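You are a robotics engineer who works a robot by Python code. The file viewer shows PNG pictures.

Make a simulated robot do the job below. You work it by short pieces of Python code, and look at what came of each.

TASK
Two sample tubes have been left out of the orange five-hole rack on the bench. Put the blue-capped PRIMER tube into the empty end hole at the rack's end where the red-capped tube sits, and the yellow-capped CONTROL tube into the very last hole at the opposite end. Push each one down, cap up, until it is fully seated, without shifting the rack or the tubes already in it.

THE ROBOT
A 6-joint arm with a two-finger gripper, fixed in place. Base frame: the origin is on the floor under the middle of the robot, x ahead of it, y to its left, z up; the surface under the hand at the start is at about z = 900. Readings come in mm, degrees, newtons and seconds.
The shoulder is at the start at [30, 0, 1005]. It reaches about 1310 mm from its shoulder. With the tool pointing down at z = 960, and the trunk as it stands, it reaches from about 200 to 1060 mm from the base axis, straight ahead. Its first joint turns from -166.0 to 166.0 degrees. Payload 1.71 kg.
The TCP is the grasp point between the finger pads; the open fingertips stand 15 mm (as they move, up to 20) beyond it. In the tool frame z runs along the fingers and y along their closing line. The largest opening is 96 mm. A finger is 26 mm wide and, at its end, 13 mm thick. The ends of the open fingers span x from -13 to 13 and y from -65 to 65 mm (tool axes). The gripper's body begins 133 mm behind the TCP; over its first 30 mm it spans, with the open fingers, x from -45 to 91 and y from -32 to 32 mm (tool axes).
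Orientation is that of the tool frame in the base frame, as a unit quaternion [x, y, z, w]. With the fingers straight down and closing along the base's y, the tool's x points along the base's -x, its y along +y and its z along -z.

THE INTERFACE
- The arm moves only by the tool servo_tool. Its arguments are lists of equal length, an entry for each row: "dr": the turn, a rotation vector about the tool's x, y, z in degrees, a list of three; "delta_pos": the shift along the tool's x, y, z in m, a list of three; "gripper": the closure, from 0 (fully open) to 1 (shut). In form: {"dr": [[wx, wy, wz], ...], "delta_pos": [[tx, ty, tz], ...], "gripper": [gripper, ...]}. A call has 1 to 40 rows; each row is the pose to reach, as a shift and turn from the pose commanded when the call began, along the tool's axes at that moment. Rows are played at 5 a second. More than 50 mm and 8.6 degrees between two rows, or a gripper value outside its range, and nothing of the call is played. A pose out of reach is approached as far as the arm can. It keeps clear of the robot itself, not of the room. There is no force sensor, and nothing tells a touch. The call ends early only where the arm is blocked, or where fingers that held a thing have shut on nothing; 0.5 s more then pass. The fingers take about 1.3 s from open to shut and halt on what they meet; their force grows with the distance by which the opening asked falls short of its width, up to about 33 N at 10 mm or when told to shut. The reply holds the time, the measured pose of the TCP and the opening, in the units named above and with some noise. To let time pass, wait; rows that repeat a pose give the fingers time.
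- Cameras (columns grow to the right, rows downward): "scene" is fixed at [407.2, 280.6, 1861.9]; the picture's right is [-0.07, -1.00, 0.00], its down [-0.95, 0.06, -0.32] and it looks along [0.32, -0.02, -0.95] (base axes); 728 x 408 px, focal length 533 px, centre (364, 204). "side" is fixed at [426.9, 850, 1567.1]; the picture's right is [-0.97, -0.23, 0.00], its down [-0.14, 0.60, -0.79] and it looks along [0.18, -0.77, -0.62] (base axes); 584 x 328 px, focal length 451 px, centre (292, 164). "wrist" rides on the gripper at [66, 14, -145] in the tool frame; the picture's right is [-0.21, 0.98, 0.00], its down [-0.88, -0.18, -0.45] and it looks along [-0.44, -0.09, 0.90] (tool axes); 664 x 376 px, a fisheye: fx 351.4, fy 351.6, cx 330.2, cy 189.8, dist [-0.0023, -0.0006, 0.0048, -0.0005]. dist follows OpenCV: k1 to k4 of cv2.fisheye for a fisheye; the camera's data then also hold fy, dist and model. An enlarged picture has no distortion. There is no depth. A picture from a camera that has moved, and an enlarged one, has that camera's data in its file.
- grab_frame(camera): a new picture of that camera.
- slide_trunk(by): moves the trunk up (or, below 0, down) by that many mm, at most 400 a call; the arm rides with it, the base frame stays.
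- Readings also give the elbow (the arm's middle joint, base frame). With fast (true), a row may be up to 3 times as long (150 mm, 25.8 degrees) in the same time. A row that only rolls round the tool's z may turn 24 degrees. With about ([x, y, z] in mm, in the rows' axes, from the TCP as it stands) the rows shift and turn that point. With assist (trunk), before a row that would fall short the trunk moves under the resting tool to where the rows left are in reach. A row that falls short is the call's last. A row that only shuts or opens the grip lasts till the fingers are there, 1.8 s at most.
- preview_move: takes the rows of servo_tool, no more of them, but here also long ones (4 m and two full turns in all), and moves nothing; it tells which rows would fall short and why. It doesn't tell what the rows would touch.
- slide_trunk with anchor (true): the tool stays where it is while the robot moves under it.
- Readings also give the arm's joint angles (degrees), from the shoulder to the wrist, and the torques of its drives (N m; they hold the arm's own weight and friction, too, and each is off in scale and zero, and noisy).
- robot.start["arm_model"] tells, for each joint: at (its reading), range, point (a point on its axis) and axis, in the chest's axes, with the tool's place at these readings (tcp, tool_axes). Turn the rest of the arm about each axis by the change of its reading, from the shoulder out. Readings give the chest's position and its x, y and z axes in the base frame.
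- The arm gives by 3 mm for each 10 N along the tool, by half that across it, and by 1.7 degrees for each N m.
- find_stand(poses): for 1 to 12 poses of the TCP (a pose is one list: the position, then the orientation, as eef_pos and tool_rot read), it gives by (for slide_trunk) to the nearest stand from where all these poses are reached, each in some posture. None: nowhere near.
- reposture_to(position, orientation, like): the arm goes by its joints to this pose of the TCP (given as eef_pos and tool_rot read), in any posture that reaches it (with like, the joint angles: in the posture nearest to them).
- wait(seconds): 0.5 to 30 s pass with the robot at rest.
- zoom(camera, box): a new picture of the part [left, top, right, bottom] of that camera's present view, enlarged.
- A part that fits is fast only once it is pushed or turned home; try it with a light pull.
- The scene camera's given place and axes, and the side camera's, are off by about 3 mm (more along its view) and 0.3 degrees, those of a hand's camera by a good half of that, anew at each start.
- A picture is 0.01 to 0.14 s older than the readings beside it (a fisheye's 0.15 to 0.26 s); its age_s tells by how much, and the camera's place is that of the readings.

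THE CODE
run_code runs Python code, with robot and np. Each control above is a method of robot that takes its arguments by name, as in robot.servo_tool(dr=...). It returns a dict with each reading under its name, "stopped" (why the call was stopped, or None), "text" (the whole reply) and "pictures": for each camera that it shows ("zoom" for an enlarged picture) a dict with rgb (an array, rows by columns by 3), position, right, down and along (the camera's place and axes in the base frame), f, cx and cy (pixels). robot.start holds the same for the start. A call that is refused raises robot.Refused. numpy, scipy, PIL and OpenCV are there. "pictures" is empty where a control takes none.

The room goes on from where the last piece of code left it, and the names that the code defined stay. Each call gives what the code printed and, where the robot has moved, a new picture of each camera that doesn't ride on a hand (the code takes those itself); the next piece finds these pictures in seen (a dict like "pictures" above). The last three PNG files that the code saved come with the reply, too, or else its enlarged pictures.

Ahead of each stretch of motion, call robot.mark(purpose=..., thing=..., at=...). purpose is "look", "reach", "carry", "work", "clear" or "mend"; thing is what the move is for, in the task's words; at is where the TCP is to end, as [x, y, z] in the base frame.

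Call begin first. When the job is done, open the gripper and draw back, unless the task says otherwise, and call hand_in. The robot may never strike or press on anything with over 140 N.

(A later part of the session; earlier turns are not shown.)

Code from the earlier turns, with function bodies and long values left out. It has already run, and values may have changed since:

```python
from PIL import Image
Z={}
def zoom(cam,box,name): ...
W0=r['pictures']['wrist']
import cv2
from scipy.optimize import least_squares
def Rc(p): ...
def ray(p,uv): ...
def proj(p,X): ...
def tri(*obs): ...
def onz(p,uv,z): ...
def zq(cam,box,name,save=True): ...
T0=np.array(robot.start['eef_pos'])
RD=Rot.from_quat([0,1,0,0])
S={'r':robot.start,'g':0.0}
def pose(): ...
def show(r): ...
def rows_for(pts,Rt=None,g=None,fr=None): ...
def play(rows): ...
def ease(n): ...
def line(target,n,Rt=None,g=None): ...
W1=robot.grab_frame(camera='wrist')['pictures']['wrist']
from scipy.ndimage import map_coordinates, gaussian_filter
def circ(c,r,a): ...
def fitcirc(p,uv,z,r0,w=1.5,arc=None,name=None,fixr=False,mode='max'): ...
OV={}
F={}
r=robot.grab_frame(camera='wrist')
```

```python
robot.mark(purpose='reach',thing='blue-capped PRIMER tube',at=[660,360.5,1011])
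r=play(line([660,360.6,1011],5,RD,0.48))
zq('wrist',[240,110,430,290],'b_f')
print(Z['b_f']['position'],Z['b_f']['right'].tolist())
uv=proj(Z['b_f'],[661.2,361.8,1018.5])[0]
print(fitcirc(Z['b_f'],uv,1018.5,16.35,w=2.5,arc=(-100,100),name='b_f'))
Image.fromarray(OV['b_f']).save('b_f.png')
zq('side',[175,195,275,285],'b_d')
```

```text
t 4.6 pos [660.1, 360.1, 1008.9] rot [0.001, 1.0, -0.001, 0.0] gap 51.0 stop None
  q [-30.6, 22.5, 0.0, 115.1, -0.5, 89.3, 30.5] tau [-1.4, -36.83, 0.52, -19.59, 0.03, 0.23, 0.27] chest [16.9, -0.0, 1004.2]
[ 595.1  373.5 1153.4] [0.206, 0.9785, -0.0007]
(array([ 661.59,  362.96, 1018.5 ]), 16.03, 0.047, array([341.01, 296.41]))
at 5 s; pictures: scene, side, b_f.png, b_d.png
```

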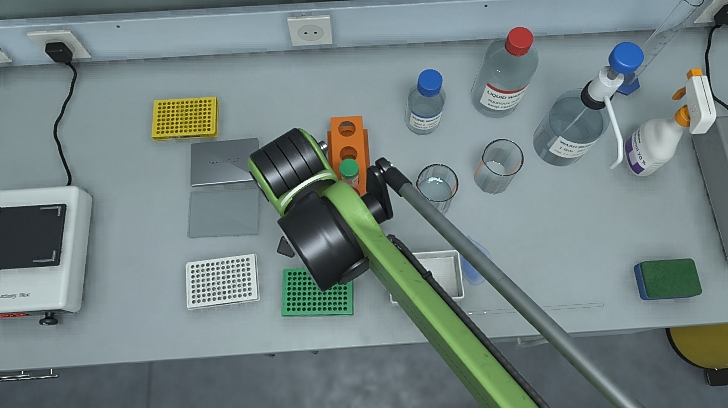

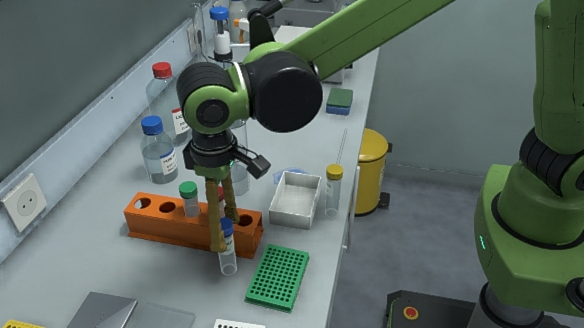

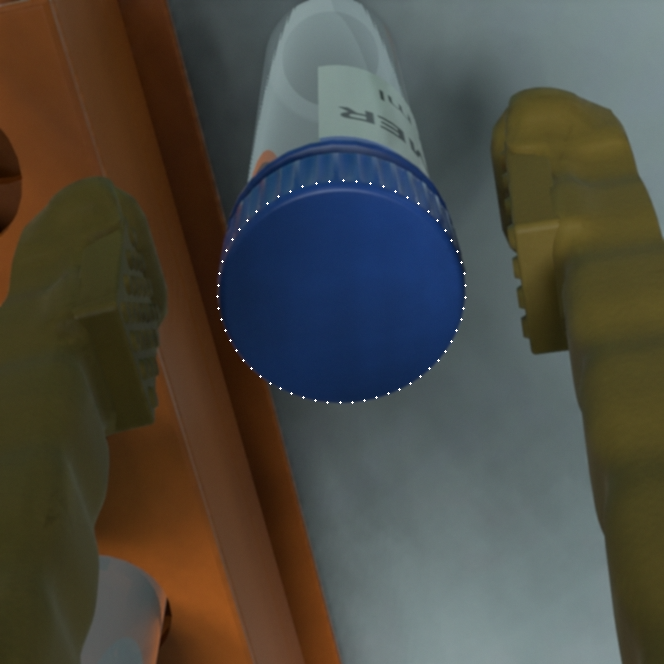

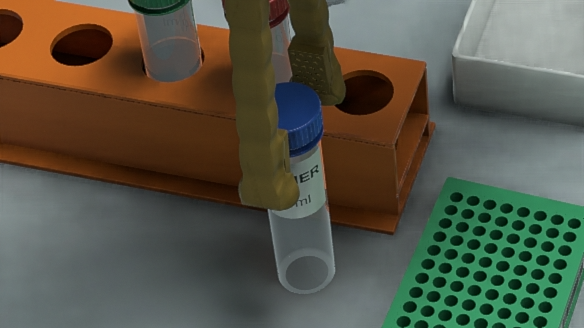

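```python
zq('wrist',[280,95,390,215],'b_t',False)
zq('side',[195,215,260,280],'b_s',False)
p0,_=pose()
t=p0+[-0.6,1.5,0.5]
rows=rows_for([t]*5); rows['gripper']=[0.54,0.62,0.70,0.80,0.80]
r=play(rows)
zq('wrist',[280,95,390,215],'c_t',False)
zq('side',[195,215,260,280],'c_s',False)
print(Z['c_t']['position'])
Image.fromarray(np.hstack([Z['b_t']['rgb'],Z['c_t']['rgb']])).save('a.png')
Image.fromarray(np.hstack([Z['b_s']['rgb'],Z['c_s']['rgb']])).save('b.png')
```

```text
t 6.2 pos [657.3, 361.3, 1010.0] rot [-0.001, 1.0, 0.004, 0.003] gap 31.2 stop None
  q [-30.6, 22.1, 0.0, 115.1, -0.3, 88.7, 30.6] tau [-1.11, -37.28, 0.55, -19.31, 0.1, 0.17, 0.25] chest [16.9, 0.1, 1004.2]
[ 592.8  372.6 1155.3]
at 6 s; pictures: scene, side, a.png, b.png
```

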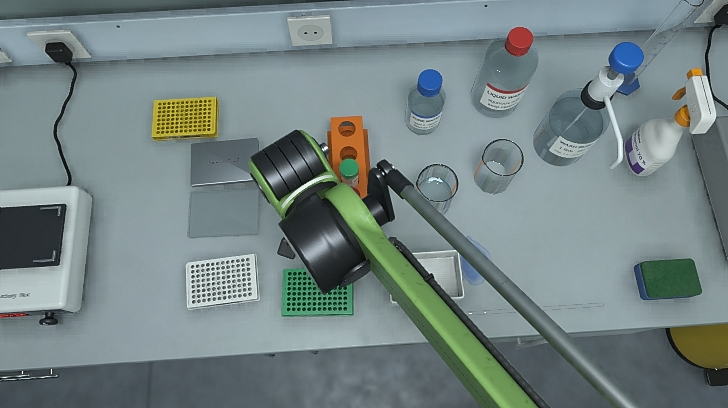

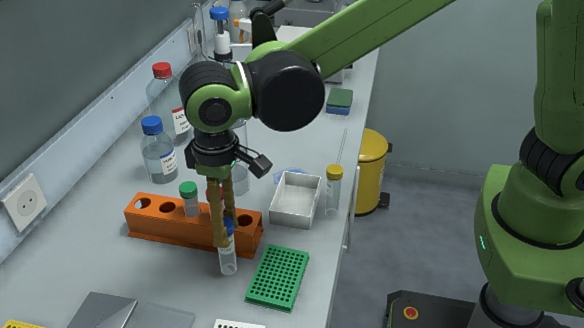

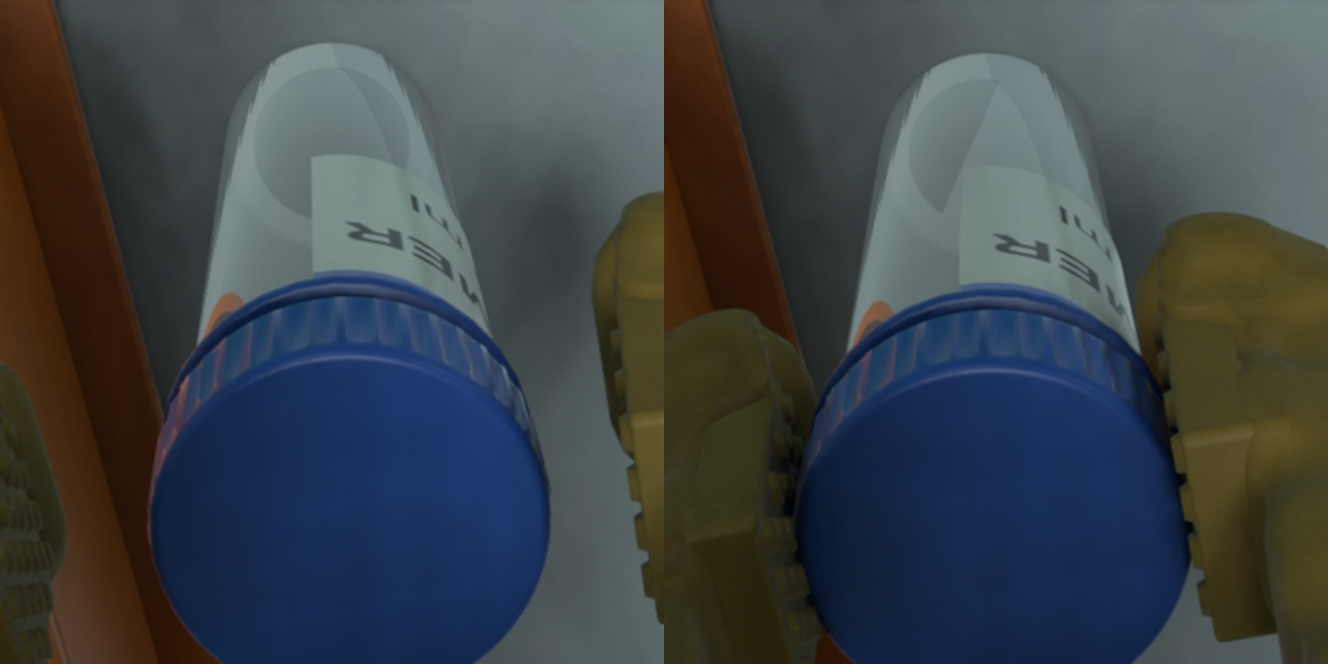

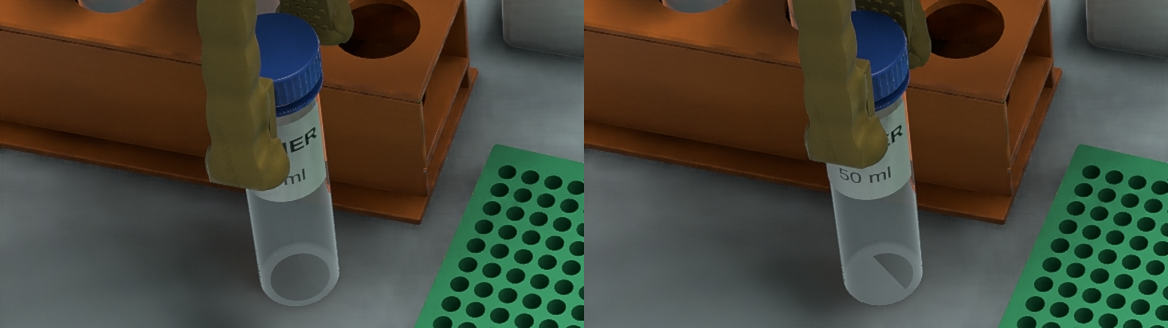

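```python
from scipy.interpolate import BSpline
def curve(ctrl,n,Rt=None,g=None,k=None):
    p0,_=pose(); C=np.vstack([p0]+[np.array(c,float) for c in ctrl]); m=len(C); k=min(2,m-1) if k is None else k
    kn=np.r_[np.zeros(k),np.linspace(0,1,m-k+1),np.ones(k)]
    P=BSpline(kn,C,k)(np.linspace(0,1,600)); L=np.r_[0,np.cumsum(np.linalg.norm(np.diff(P,axis=0),axis=1))]
    s=ease(n); pts=np.c_[[np.interp(s*L[-1],L,P[:,i]) for i in range(3)]].T
    S['pts']=pts
    return rows_for(pts,Rt,g,s)
rows=curve([[657,361,1090],[648.5,288.3,1090],[648.5,288.3,1079]],10)
print(S['pts'])
robot.mark(purpose='carry',thing='blue-capped PRIMER tube',at=[648.5,288.3,1079])
r=play(rows)
zq('wrist',[265,85,405,235],'e_t')
zq('side',[215,140,280,235],'e_s')
print(Z['e_t']['position'])
```

```text
[[ 657.28  361.26 1013.87]
 [ 657.21  360.92 1024.37]
 [ 657.    359.62 1039.79]
 [ 656.54  356.14 1058.25]
 [ 655.54  348.13 1076.95]
 [ 653.64  332.27 1089.02]
 [ 651.47  313.69 1089.7 ]
 [ 649.69  298.48 1087.56]
 [ 648.64  289.48 1082.61]
 [ 648.5   288.3  1079.  ]]
t 8.5 pos [650.2, 286.9, 1080.6] rot [0.0, 1.0, 0.001, 0.003] gap 31.2 stop None
  q [-25.6, 14.7, 0.0, 108.5, -0.4, 88.9, 25.6] tau [-1.93, -32.5, 0.61, -20.73, 0.02, 0.27, 0.31] chest [16.9, 0.1, 1004.2]
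[ 585.3  300.3 1225.6]
at 9 s; pictures: scene, side, e_t.png, e_s.png
```

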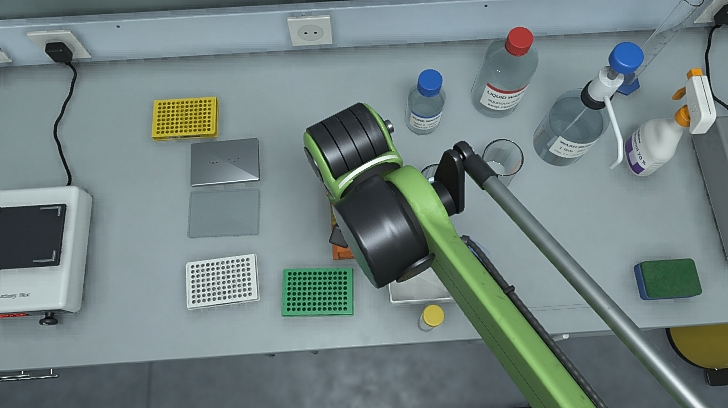

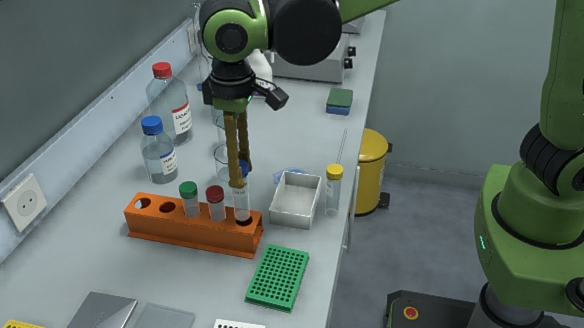

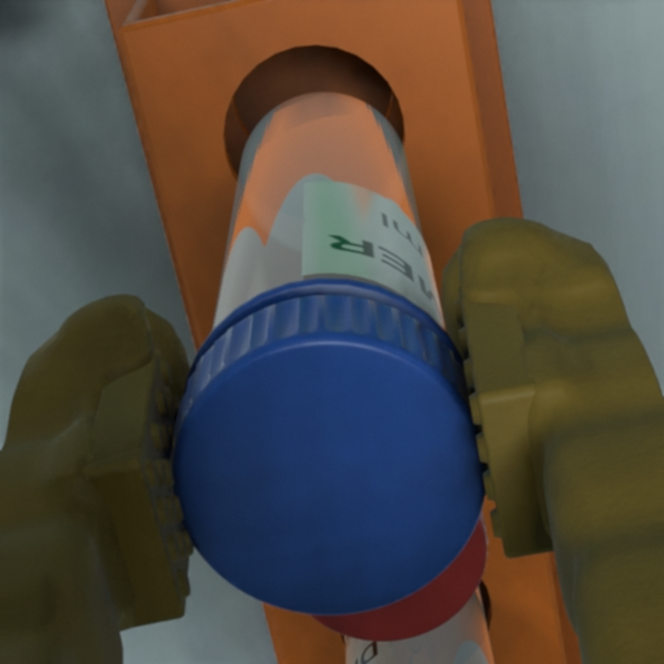

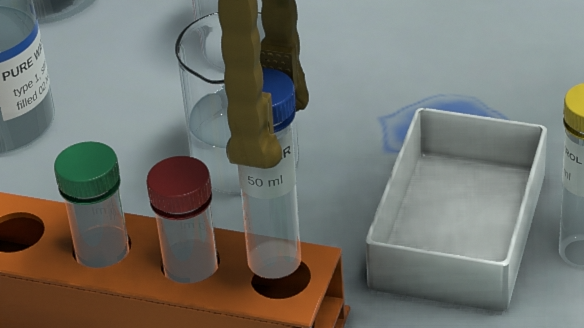

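```python
zq('wrist',[280,85,390,205],'e_t2',False)
def fit_at(k,X,r,arc,w=2.0,fixr=False,name=None):
    return fitcirc(Z[k],proj(Z[k],X)[0],X[2],r,w=w,arc=arc,name=name,fixr=fixr)[:3]
print('b foot',fit_at('b_t',[661.5,362.5,901],14.3,(100,260),name='1'))
print('b cap',fit_at('b_f',[661.5,362.5,1017],16.2,(-90,90)))
print('a foot',fit_at('a_blue',[661.5,362,901],14.3,(100,260),name='2'))
print('a cap',fit_at('a_blue',[661.5,362,1017],16.2,(-90,90)))
print('c foot',fit_at('c_t',[661.5,362.5,901],14.3,(100,260)))
dz=70.3
print('e foot',fit_at('e_t2',[654,288,901+dz],14.3,(105,255),w=2.5,name='3'))
print('e cap',fit_at('e_t',[654,288,1017+dz],16.2,(-80,80),w=2.5))
print('e hole',fit_at('e_t2',[651.5,289.2,959],16.5,(80,290),name='4'))
Image.fromarray(np.vstack([np.hstack([OV['1'][:330],OV['2'][:330]]),np.hstack([OV['3'][:330],OV['4'][:330]])])).save('a.png')
zq('side',[215,185,270,240],'e_s2')
```

```text
b foot (array([662.69, 362.88, 901.  ]), 14.61, 0.045)
b cap (array([ 662.36,  362.83, 1017.  ]), 16.19, 0.034)
a foot (array([660.27, 363.03, 901.  ]), 12.65, 0.213)
a cap (array([ 661.78,  361.71, 1017.  ]), 16.47, 0.008)
c foot (array([660.09, 362.35, 901.  ]), 11.45, 0.16)
e foot (array([655.72, 288.78, 971.3 ]), 14.56, 0.003)
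e cap (array([ 655.54,  288.21, 1087.3 ]), 16.17, 0.042)
e hole (array([651.75, 288.  , 959.  ]), 16.2, 0.033)
at 9 s; pictures: a.png, e_s2.png
```

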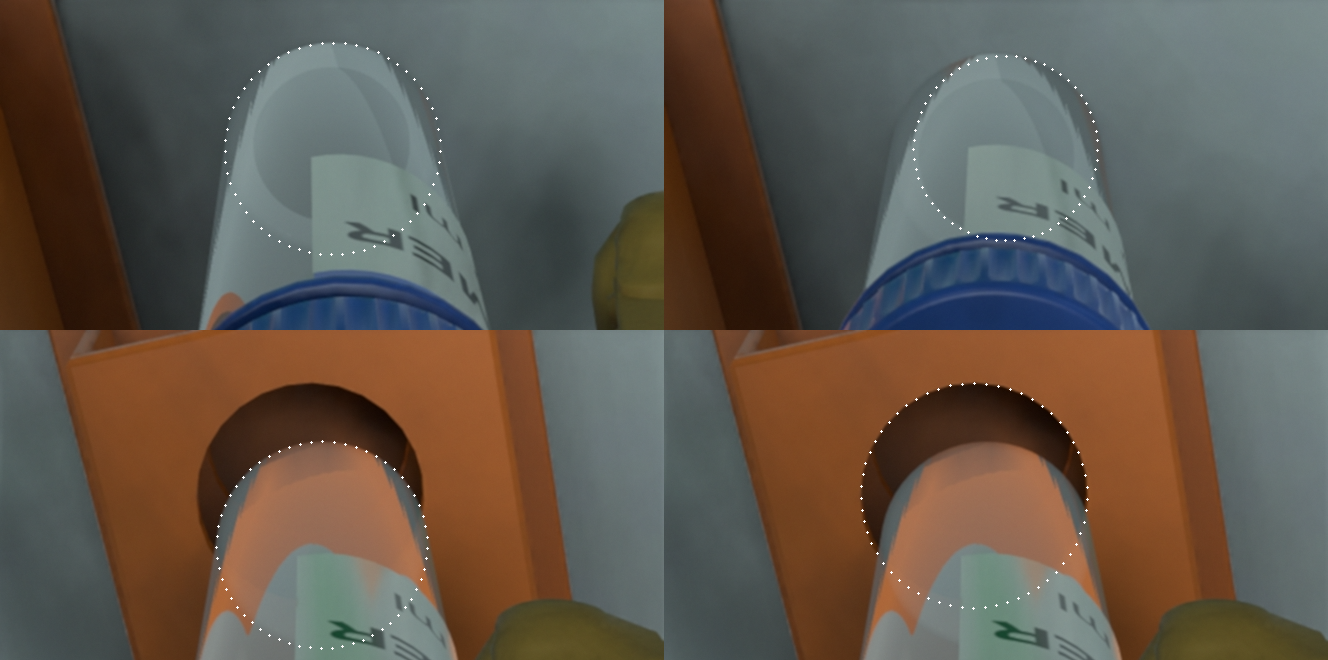

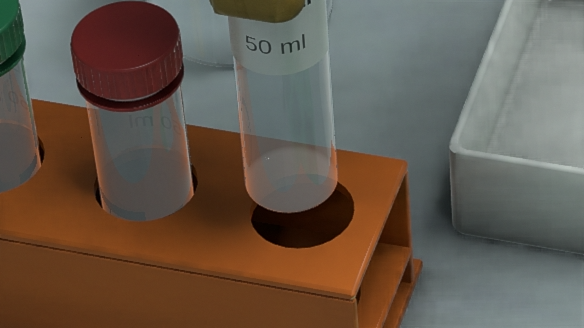

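```python
print('side foot/hole',onz(Z['e_s2'],(291.5,177),971.5),fitcirc(Z['e_s2'],(302.5,212),959.5,16.5,arc=(10,200),fixr=True)[:3])
for z in (918,922,926,930,934):
    pts=np.array([onz(Z['s2'],uv,z) for uv in [(308,170),(325,153),(351,146),(375,151),(389,163)]])
    s=least_squares(lambda x:np.hypot(pts[:,0]-x[0],pts[:,1]-x[1])-x[2],[860,282,16]); print(z,s.x)
p0,_=pose()
robot.mark(purpose='carry',thing='blue-capped PRIMER tube',at=[646.8,286.5,1013])
r=play(line(p0+[-3.3,-0.4,-8],3))
def meas(tag,hole,zoff,xy=(5.2,1.6),holefit=True):
    p,_=pose()
    zq('wrist',[280,85,390,205],tag+'1',False); zq('wrist',[265,85,405,235],tag+'2',False)
    zc=Z[tag+'1']['position'][2]
    ft=fit_at(tag+'1',[p[0]+xy[0],p[1]+xy[1],zc+zoff],14.55,(110,250),w=2.5,name='3',fixr=True)
    cp=fit_at(tag+'2',[p[0]+xy[0],p[1]+xy[1],zc+zoff+116],16.2,(-80,80),w=2.5,name='5')
    print('cam',Z[tag+'1']['position'],'\nfoot',ft,'\ncap',cp)
    h=fit_at(tag+'1',hole,16.4,(90,270),w=2.0,name='4',fixr=True); print('hole',h)
    Image.fromarray(np.hstack([OV['3'],OV['4']])).save('a.png')
    return ft[0],cp[0],h[0]
m=meas('f',[651.9,288.3,959],971.3-1225.6)
zq('side',[215,185,270,240],'f_s')
```

```text
side foot/hole [655.83 280.28 971.5 ] (array([652.69, 282.12, 959.5 ]), 16.5, 0.051)
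918 [864.84 281.39  16.05]
922 [862.9  281.39  15.99]
926 [860.96 281.38  15.92]
930 [859.02 281.38  15.85]
934 [857.08 281.38  15.78]
t 9.4 pos [645.6, 287.7, 1071.8] rot [0.0, 1.0, 0.001, 0.003] gap 31.2 stop None
  q [-25.8, 14.6, 0.0, 109.5, -0.5, 88.9, 25.7] tau [-1.9, -32.71, 0.42, -20.53, 0.04, 0.24, 0.32] chest [16.9, 0.2, 1004.2]
cam [ 580.4  299.4 1216.6] 
foot (array([650.9 , 287.62, 962.3 ]), 14.55, 0.006) 
cap (array([ 650.75,  287.15, 1078.3 ]), 16.15, 0.045)
hole (array([650.35, 290.11, 959.  ]), 16.4, 0.043)
at 9 s; pictures: scene, side, a.png, f_s.png
```

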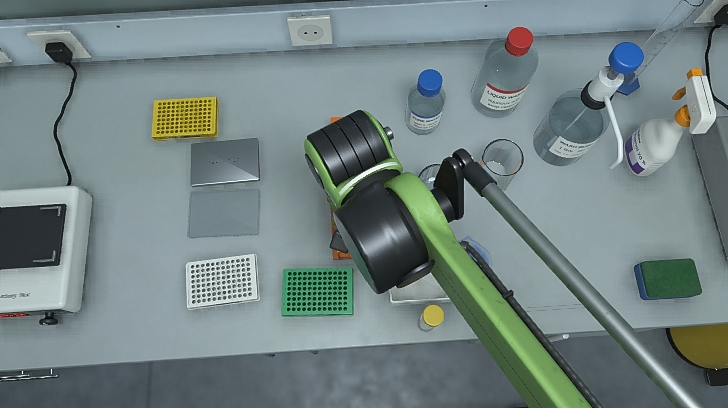

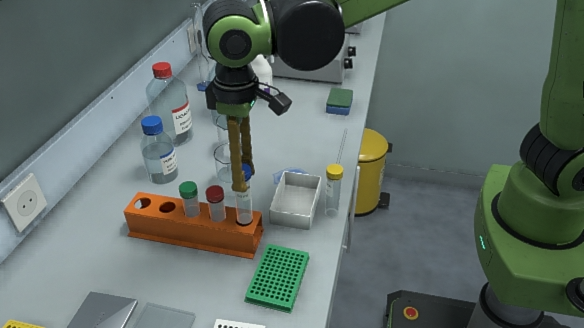

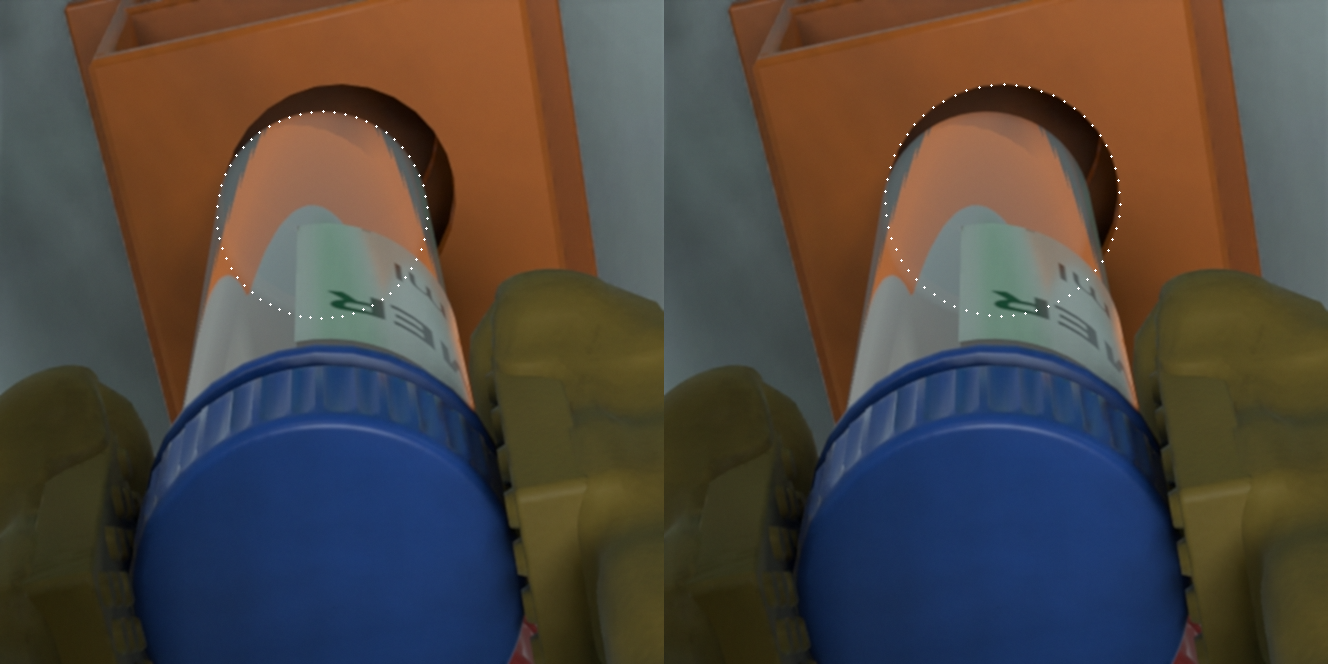

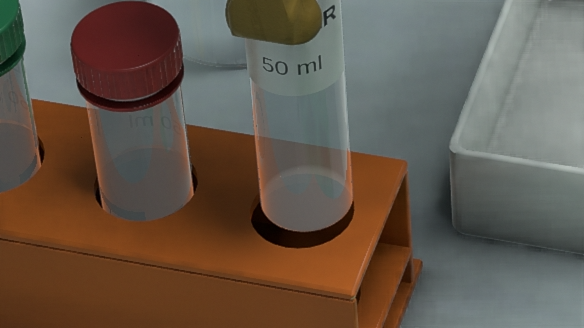

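```python
import time
for i in range(2):
    time.sleep(0.5)
    m=meas('f',[651,289.5,959],971.3-1225.6)
zq('side',[215,185,270,240],'f_s')
```

```text
cam [ 580.4  299.4 1216.6] 
foot (array([650.9 , 287.62, 962.3 ]), 14.55, 0.002) 
cap (array([ 650.75,  287.15, 1078.3 ]), 16.15, 0.046)
hole (array([650.36, 290.13, 959.  ]), 16.4, 0.041)
cam [ 580.4  299.4 1216.6] 
foot (array([650.9 , 287.62, 962.3 ]), 14.55, 0.003) 
cap (array([ 650.76,  287.16, 1078.3 ]), 16.15, 0.046)
hole (array([650.36, 290.12, 959.  ]), 16.4, 0.042)
at 9 s; pictures: a.png, f_s.png
```

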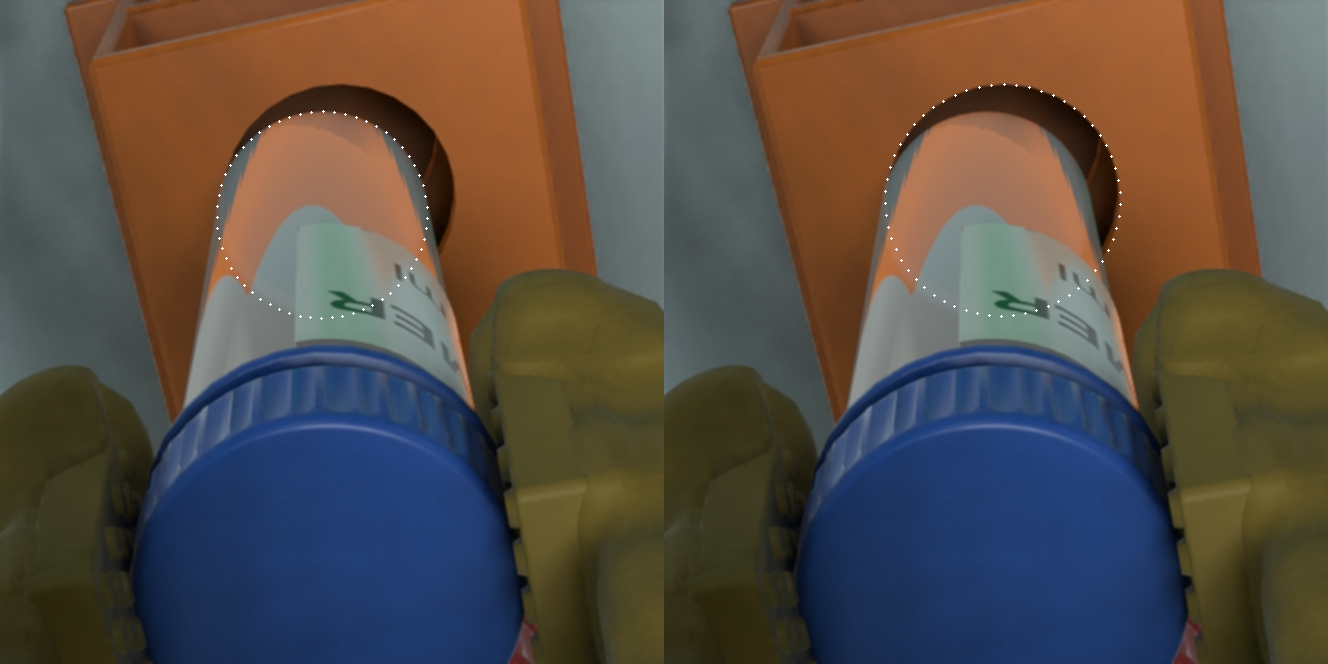

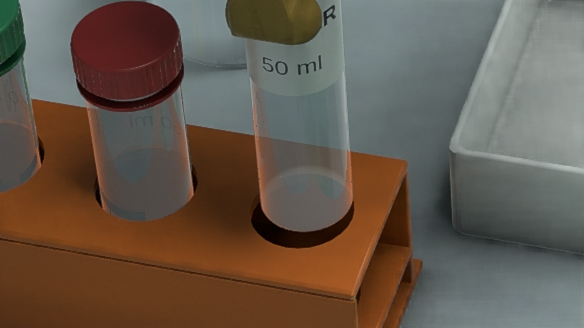

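```python
zq('side',[115,180,275,265],'rack0',False)
p0,_=pose()
r=play(rows_for([p0+[-0.4,2.3,-0.3],p0+[-0.4,2.3,-2],p0+[-0.4,2.3,-7],p0+[-0.4,2.3,-13],p0+[-0.4,2.3,-18]]))
m=meas('g',[651,289.5,959],971.3-1225.6,xy=(5.2,0.8))
zq('side',[215,185,270,240],'g_s')
```

```text
t 10.9 pos [646.0, 289.1, 1053.2] rot [0.0, 1.0, 0.001, 0.003] gap 31.2 stop None
  q [-25.9, 15.4, 0.0, 111.8, -0.5, 88.9, 25.9] tau [-1.21, -32.69, 0.49, -19.99, 0.09, 0.12, 0.26] chest [16.9, 0.1, 1004.2]
cam [ 581.   301.7 1199. ] 
foot (array([654.54, 289.26, 944.7 ]), 14.55, 0.283) 
cap (array([ 651.43,  289.58, 1060.7 ]), 16.13, 0.048)
hole (array([653.21, 290.02, 959.  ]), 16.4, 0.055)
at 11 s; pictures: scene, side, a.png, g_s.png
```

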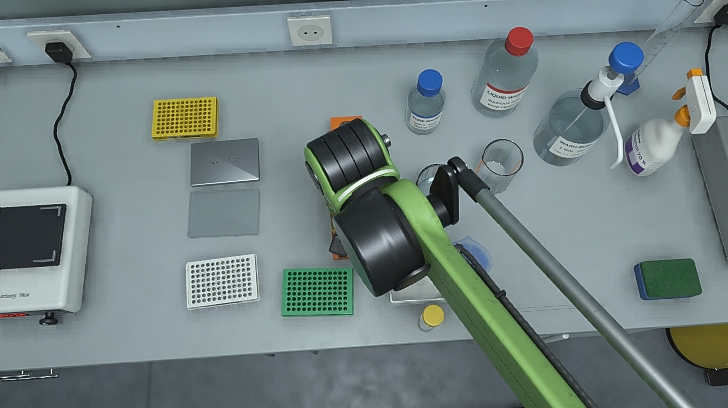

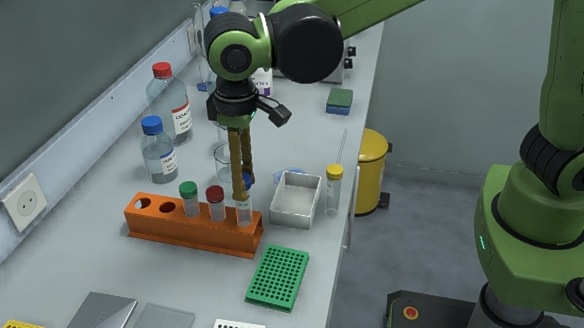

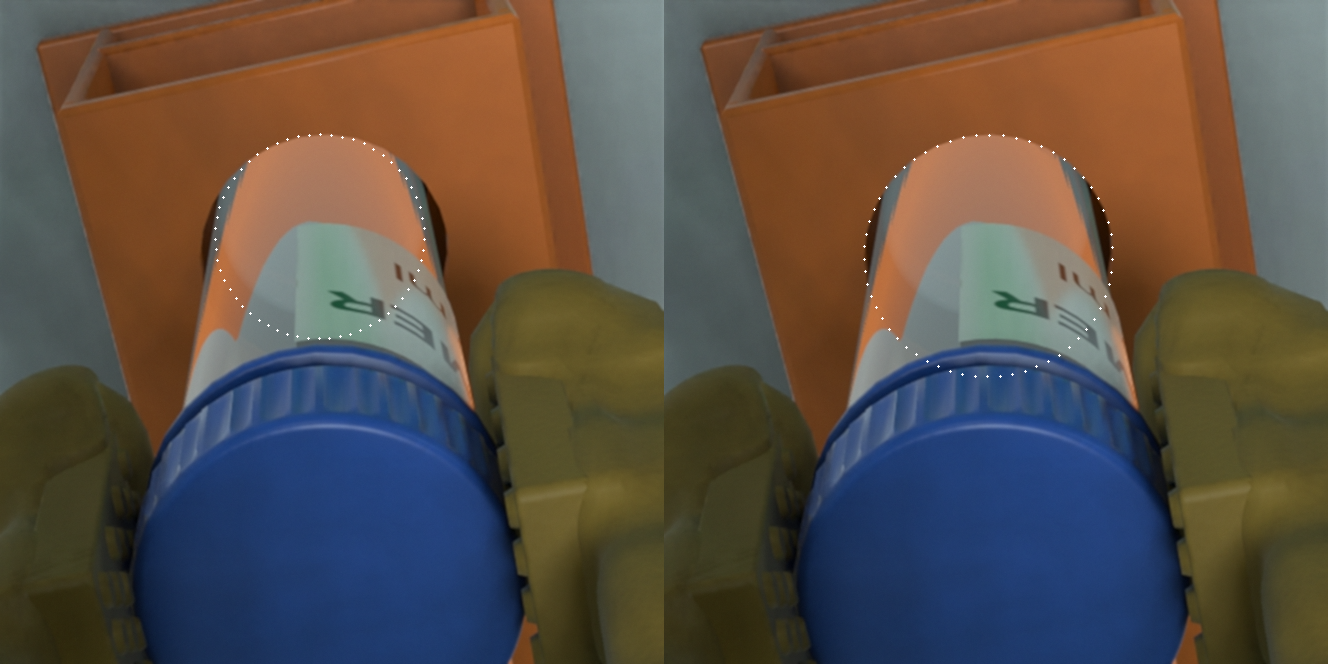

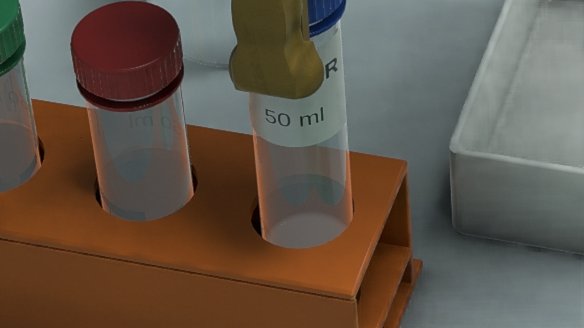

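```python
p0,_=pose()
robot.mark(purpose='work',thing='blue-capped PRIMER tube',at=[647.2,289.1,1013])
r=play(rows_for([p0+[x,0,-d] for x,d in [(0.8,2),(1.2,8),(1.2,15),(1.2,22),(1.2,28),(1.2,33),(1.2,36)]]))
m=meas('h',[652,289.5,959],971.3-1225.6,xy=(5.2,0.8))
zq('side',[175,175,270,240],'h_s')
```

```text
t 12.8 pos [647.3, 289.9, 1018.3] rot [0.0, 1.0, 0.001, 0.003] gap 31.2 stop None
  q [-25.9, 17.2, 0.0, 115.9, -0.5, 88.9, 25.8] tau [-1.25, -32.92, 0.7, -18.96, 0.17, 0.16, 0.25] chest [16.9, -0.0, 1004.2]
cam [ 581.2  301.5 1164.1] 
foot (array([649.82, 288.94, 909.8 ]), 14.55, 0.553) 
cap (array([ 651.28,  288.92, 1025.8 ]), 16.21, 0.034)
hole (array([651.76, 289.83, 959.  ]), 16.4, 0.036)
at 13 s; pictures: scene, side, a.png, h_s.png
```

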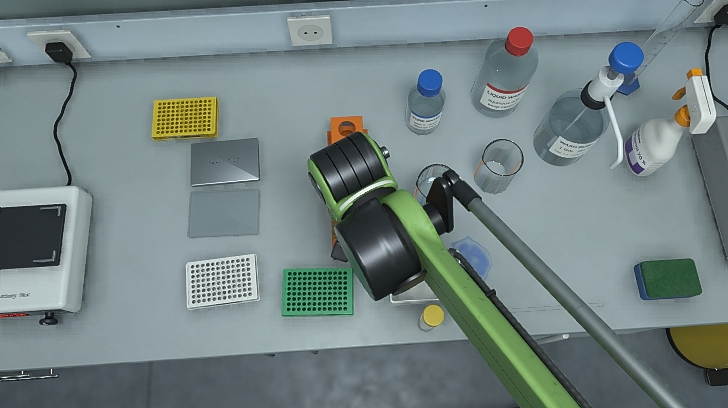

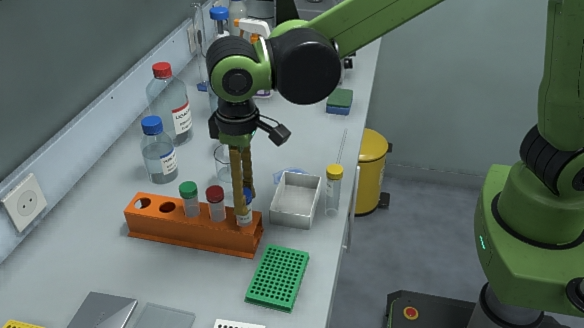

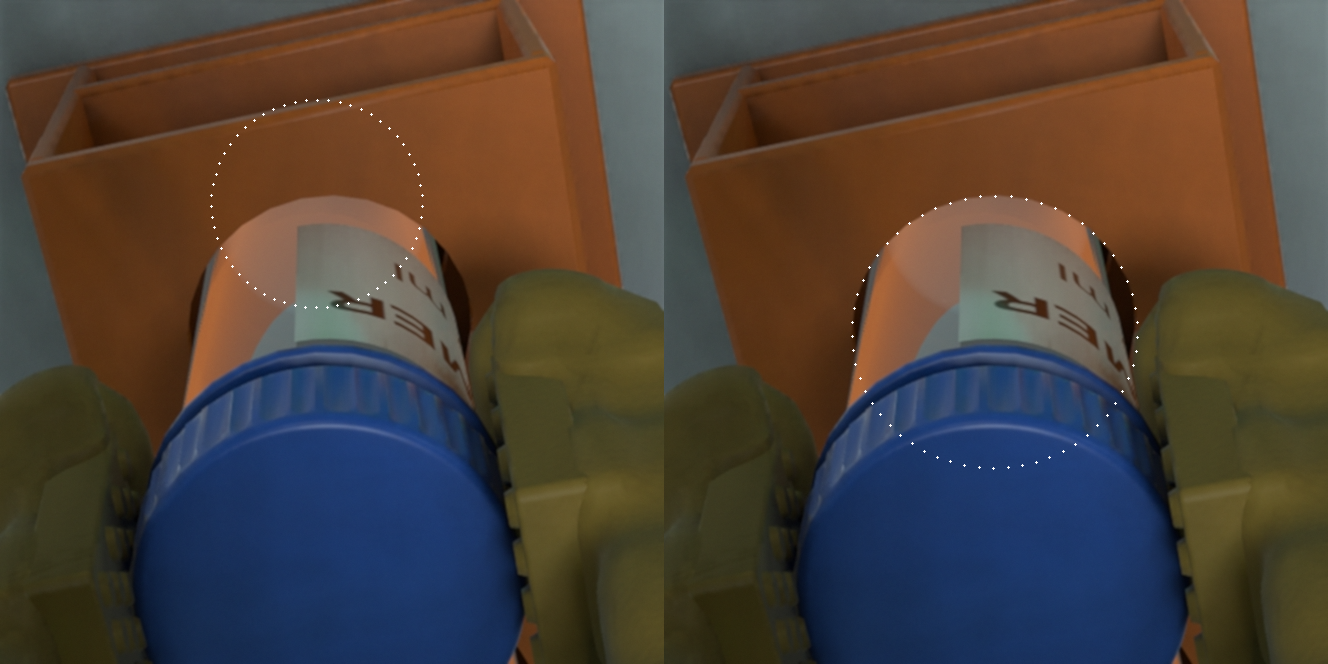

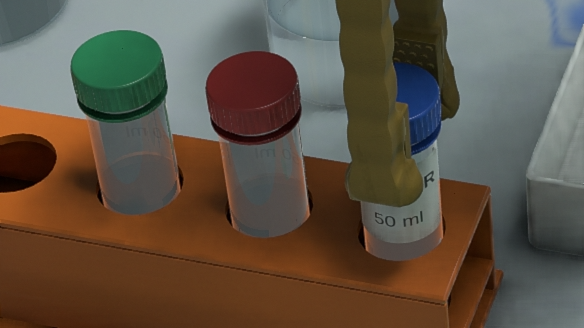

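```python
p0,_=pose()
r=play(rows_for([p0+[0.2,0.3,-d] for d in (3,5.5,7.5)]))
m=meas('i',[652,289.5,959],971.3-1225.6,xy=(4.6,0.4))
zq('side',[175,175,270,240],'i_s')
```

```text
t 13.6 pos [646.9, 290.0, 1013.0] rot [0.0, 1.0, 0.001, 0.003] gap 31.2 stop None
  q [-25.9, 17.6, 0.0, 116.5, -0.4, 88.9, 25.8] tau [-1.47, -31.85, 0.51, -14.1, -0.08, 0.28, 0.31] chest [16.6, -0.0, 1004.3]
cam [ 581.2  304.1 1158.6] 
foot (array([650.87, 291.42, 904.3 ]), 14.55, 0.567) 
cap (array([ 651.38,  291.76, 1020.3 ]), 16.22, 0.042)
hole (array([651.46, 291.48, 959.  ]), 16.4, 0.042)
at 14 s; pictures: scene, side, a.png, i_s.png
```

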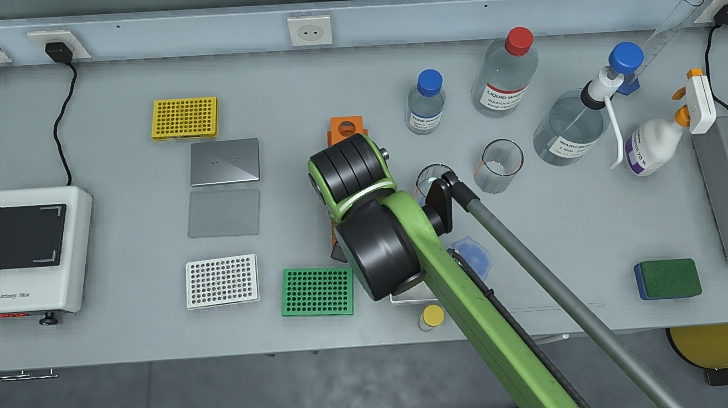

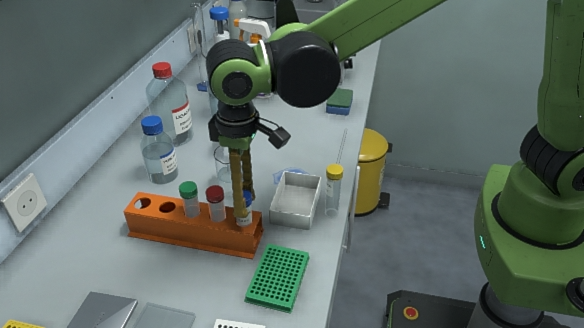

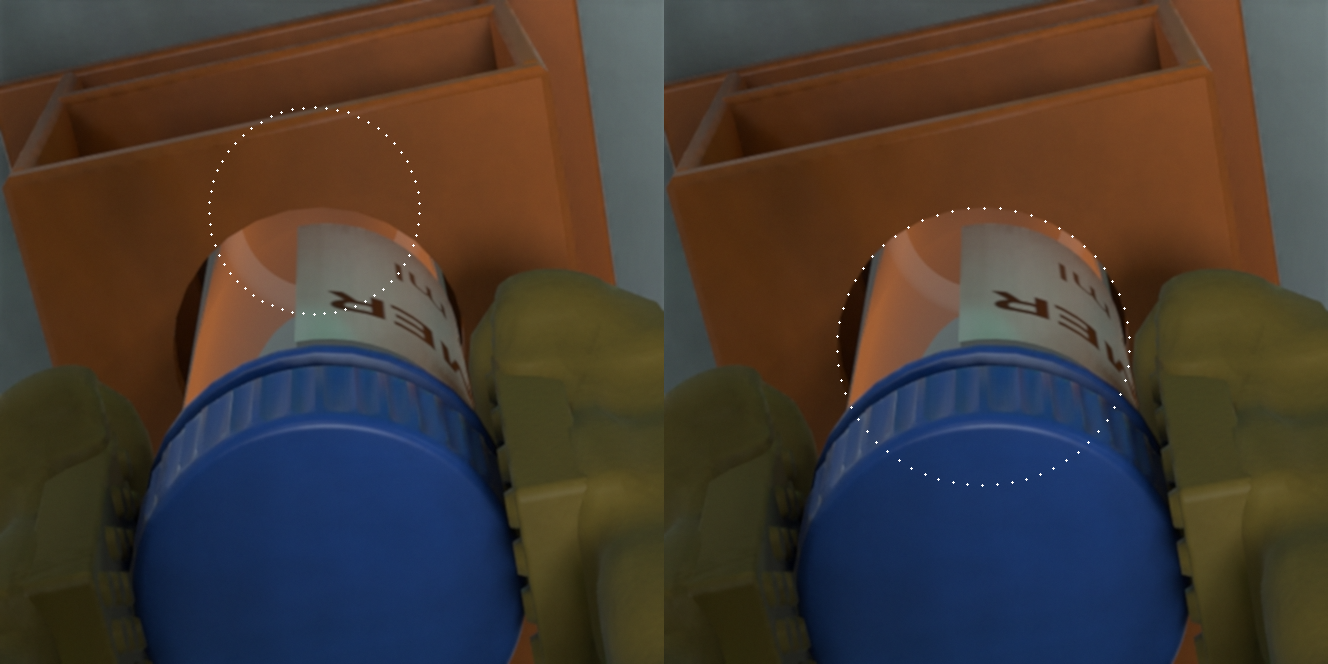

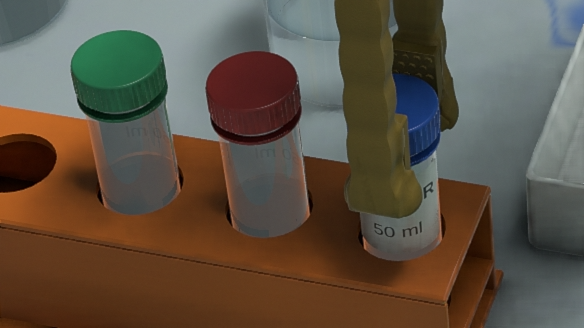

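```python
zq('scene',[397,283,467,353],'y_s',False)
print('yellow scene',fit_at('y_s',[501.5,165.2,1018],16.3,None), 'blue scene',fit_at('s3',[663,354.9,1018],16.3,(-100,130)))
p0,_=pose()
robot.mark(purpose='clear',thing='blue-capped PRIMER tube',at=(p0+[0,0,2]).tolist())
rows=rows_for([p0+[0,0,1],p0+[0,0,2],p0+[0,0,2.5]]); rows['gripper']=[0.66,0.53,0.41]
r=play(rows)
p0,_=pose()
rows=curve([[p0[0],p0[1],1070],[620,269,1095],[520,190,1095],[497.3,172.3,1070],[497.3,172.3,1010]],15,RD)
print(S['pts'])
if r['finger_gap']>48:
    robot.mark(purpose='reach',thing='yellow-capped CONTROL tube',at=[497.3,172.3,1010])
    r=play(rows)
    zq('wrist',[240,90,430,270],'j_f')
    c=fit_at('j_f',[501,174,1017],16.2,(-90,90),w=3.5,name='j'); print(c,c[0]-Z['j_f']['position'])
    Image.fromarray(OV['j']).save('j_f.png')
    zq('side',[175,175,270,240],'j_s')
    zq('scene',[280,105,420,275],'j_sc')
```

```text
yellow scene (array([ 501.8 ,  165.18, 1018.  ]), 16.26, 0.071) blue scene (array([ 663.52,  355.3 , 1018.  ]), 16.54, 0.039)
t 14.6 pos [646.0, 290.7, 1012.4] rot [0.0, 1.0, 0.001, 0.002] gap 55.9 stop None
  q [-25.9, 17.6, 0.0, 116.6, -0.4, 88.9, 25.8] tau [-2.08, -33.64, 0.61, -19.17, 0.01, 0.13, 0.3] chest [16.8, 0.1, 1004.2]
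[[ 645.98  290.69 1016.38]
 [ 645.75  290.49 1027.57]
 [ 644.65  289.58 1044.8 ]
 [ 640.99  286.52 1066.54]
 [ 628.41  276.07 1085.88]
 [ 606.55  258.48 1092.63]
 [ 582.64  239.49 1094.78]
 [ 558.18  220.16 1094.81]
 [ 534.21  201.25 1092.7 ]
 [ 512.27  183.98 1085.55]
 [ 501.28  175.4  1064.4 ]
 [ 498.37  173.14 1042.43]
 [ 497.5   172.46 1025.17]
 [ 497.31  172.31 1013.98]
 [ 497.3   172.3  1010.  ]]
t 18.0 pos [500.1, 171.6, 1009.9] rot [-0.001, 1.0, -0.001, -0.001] gap 55.9 stop None
  q [-20.9, -1.7, 0.0, 120.6, -0.3, 89.3, 20.8] tau [-1.52, -18.47, 0.36, -18.71, -0.06, 0.18, 0.3] chest [16.7, -0.0, 1004.2]
(array([ 502.31,  175.17, 1017.  ]), 16.02, 0.003) [  66.31  -10.03 -137.2 ]
at 18 s; pictures: scene, side, j_f.png, j_s.png, j_sc.png
```

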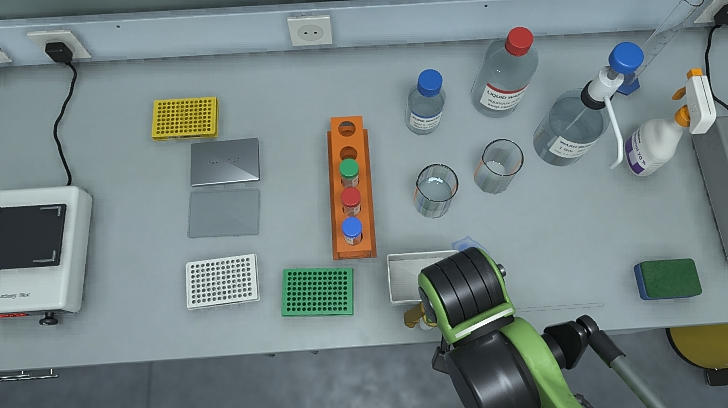

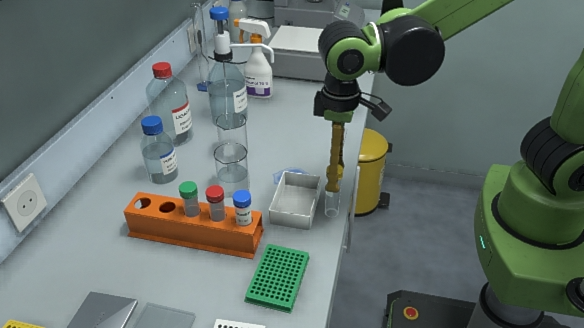

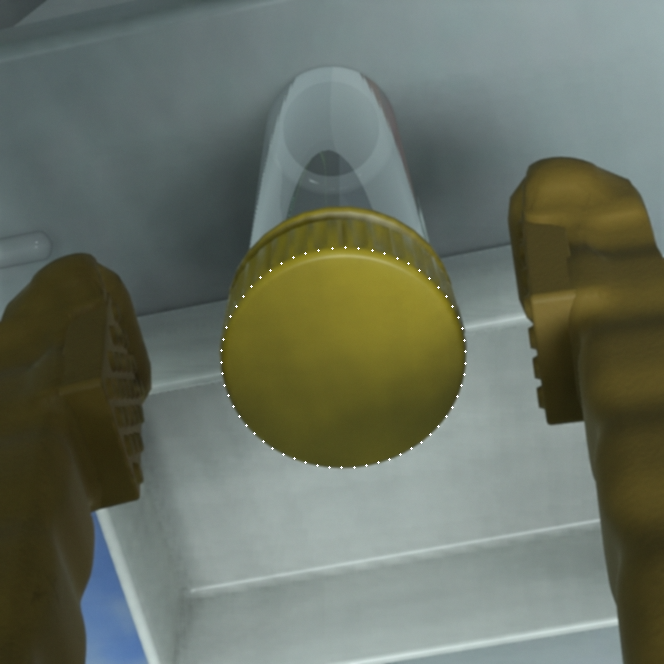

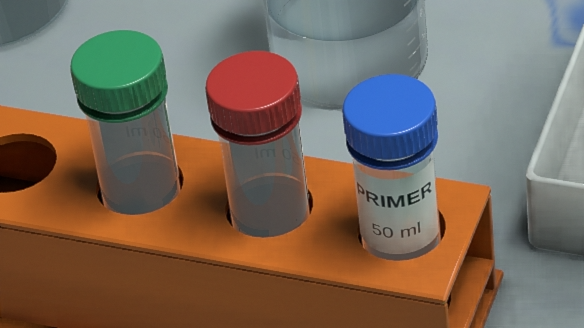

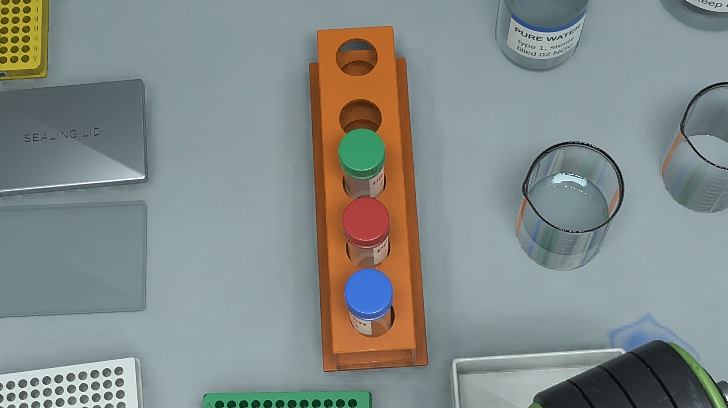

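```python
print('blue top',tri((Z['j_sc'],(369,290)),(Z['j_s'],(390,104))),'red',tri((Z['j_sc'],(366,218.5)),(Z['j_s'],(252,80.5))))
print('beaker rim',tri((seen['scene'],(437,184)),(seen['side'],(231,153))),'water cap',tri((seen['scene'],(430,79)),(seen['side'],(151,121))))
zq('wrist',[280,85,390,205],'j1',False)
print('foot before',fit_at('j1',[502.3,175.2,901],14.55,(110,250),w=2.5,fixr=True,name='1'),Z['j1']['position'])
p0,_=pose()
t=p0+[0,1.6,0]
rows=rows_for([t]*5); rows['gripper']=[0.50,0.60,0.69,0.80,0.80]
r=play(rows)
zq('wrist',[280,85,390,205],'k1',False); zq('wrist',[265,85,405,235],'k2',False)
print('cam',Z['k1']['position'])
print('foot',fit_at('k1',[502.3,175.2,901],14.55,(110,250),w=3,fixr=True,name='2'))
print('cap',fit_at('k2',[502.3,175.2,1017],16.2,(-80,80),w=3,name='3'))
Image.fromarray(np.hstack([OV['1'],OV['2'],OV['3']])).save('a.png')
zq('side',[305,158,365,218],'k_s')
```

```text
blue top (array([ 652.99,  283.35, 1023.16]), array([0.9, 0.9])) red (array([ 705.29,  282.31, 1022.79]), array([0.6, 0.6]))
beaker rim (array([727.91, 131.7 , 995.66]), array([0.27, 0.27])) water cap (array([ 902.5 ,  131.43, 1050.69]), array([0.51, 0.51]))
foot before (array([502.73, 175.01, 901.  ]), 14.55, 0.047) [ 436.   185.2 1154.2]
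t 19.8 pos [498.3, 171.4, 1009.8] rot [-0.001, 1.0, 0.0, -0.003] gap 30.7 stop None
  q [-20.9, -1.6, 0.0, 120.6, -0.2, 89.4, 20.8] tau [-1.4, -18.49, 0.69, -18.62, 0.02, 0.17, 0.29] chest [16.8, 0.1, 1004.2]
cam [ 434.5  185.2 1156.3]
foot (array([501.75, 173.62, 901.  ]), 14.55, 0.092)
cap (array([ 502.38,  173.  , 1017.  ]), 16.38, 0.001)
at 20 s; pictures: scene, side, a.png, k_s.png
```

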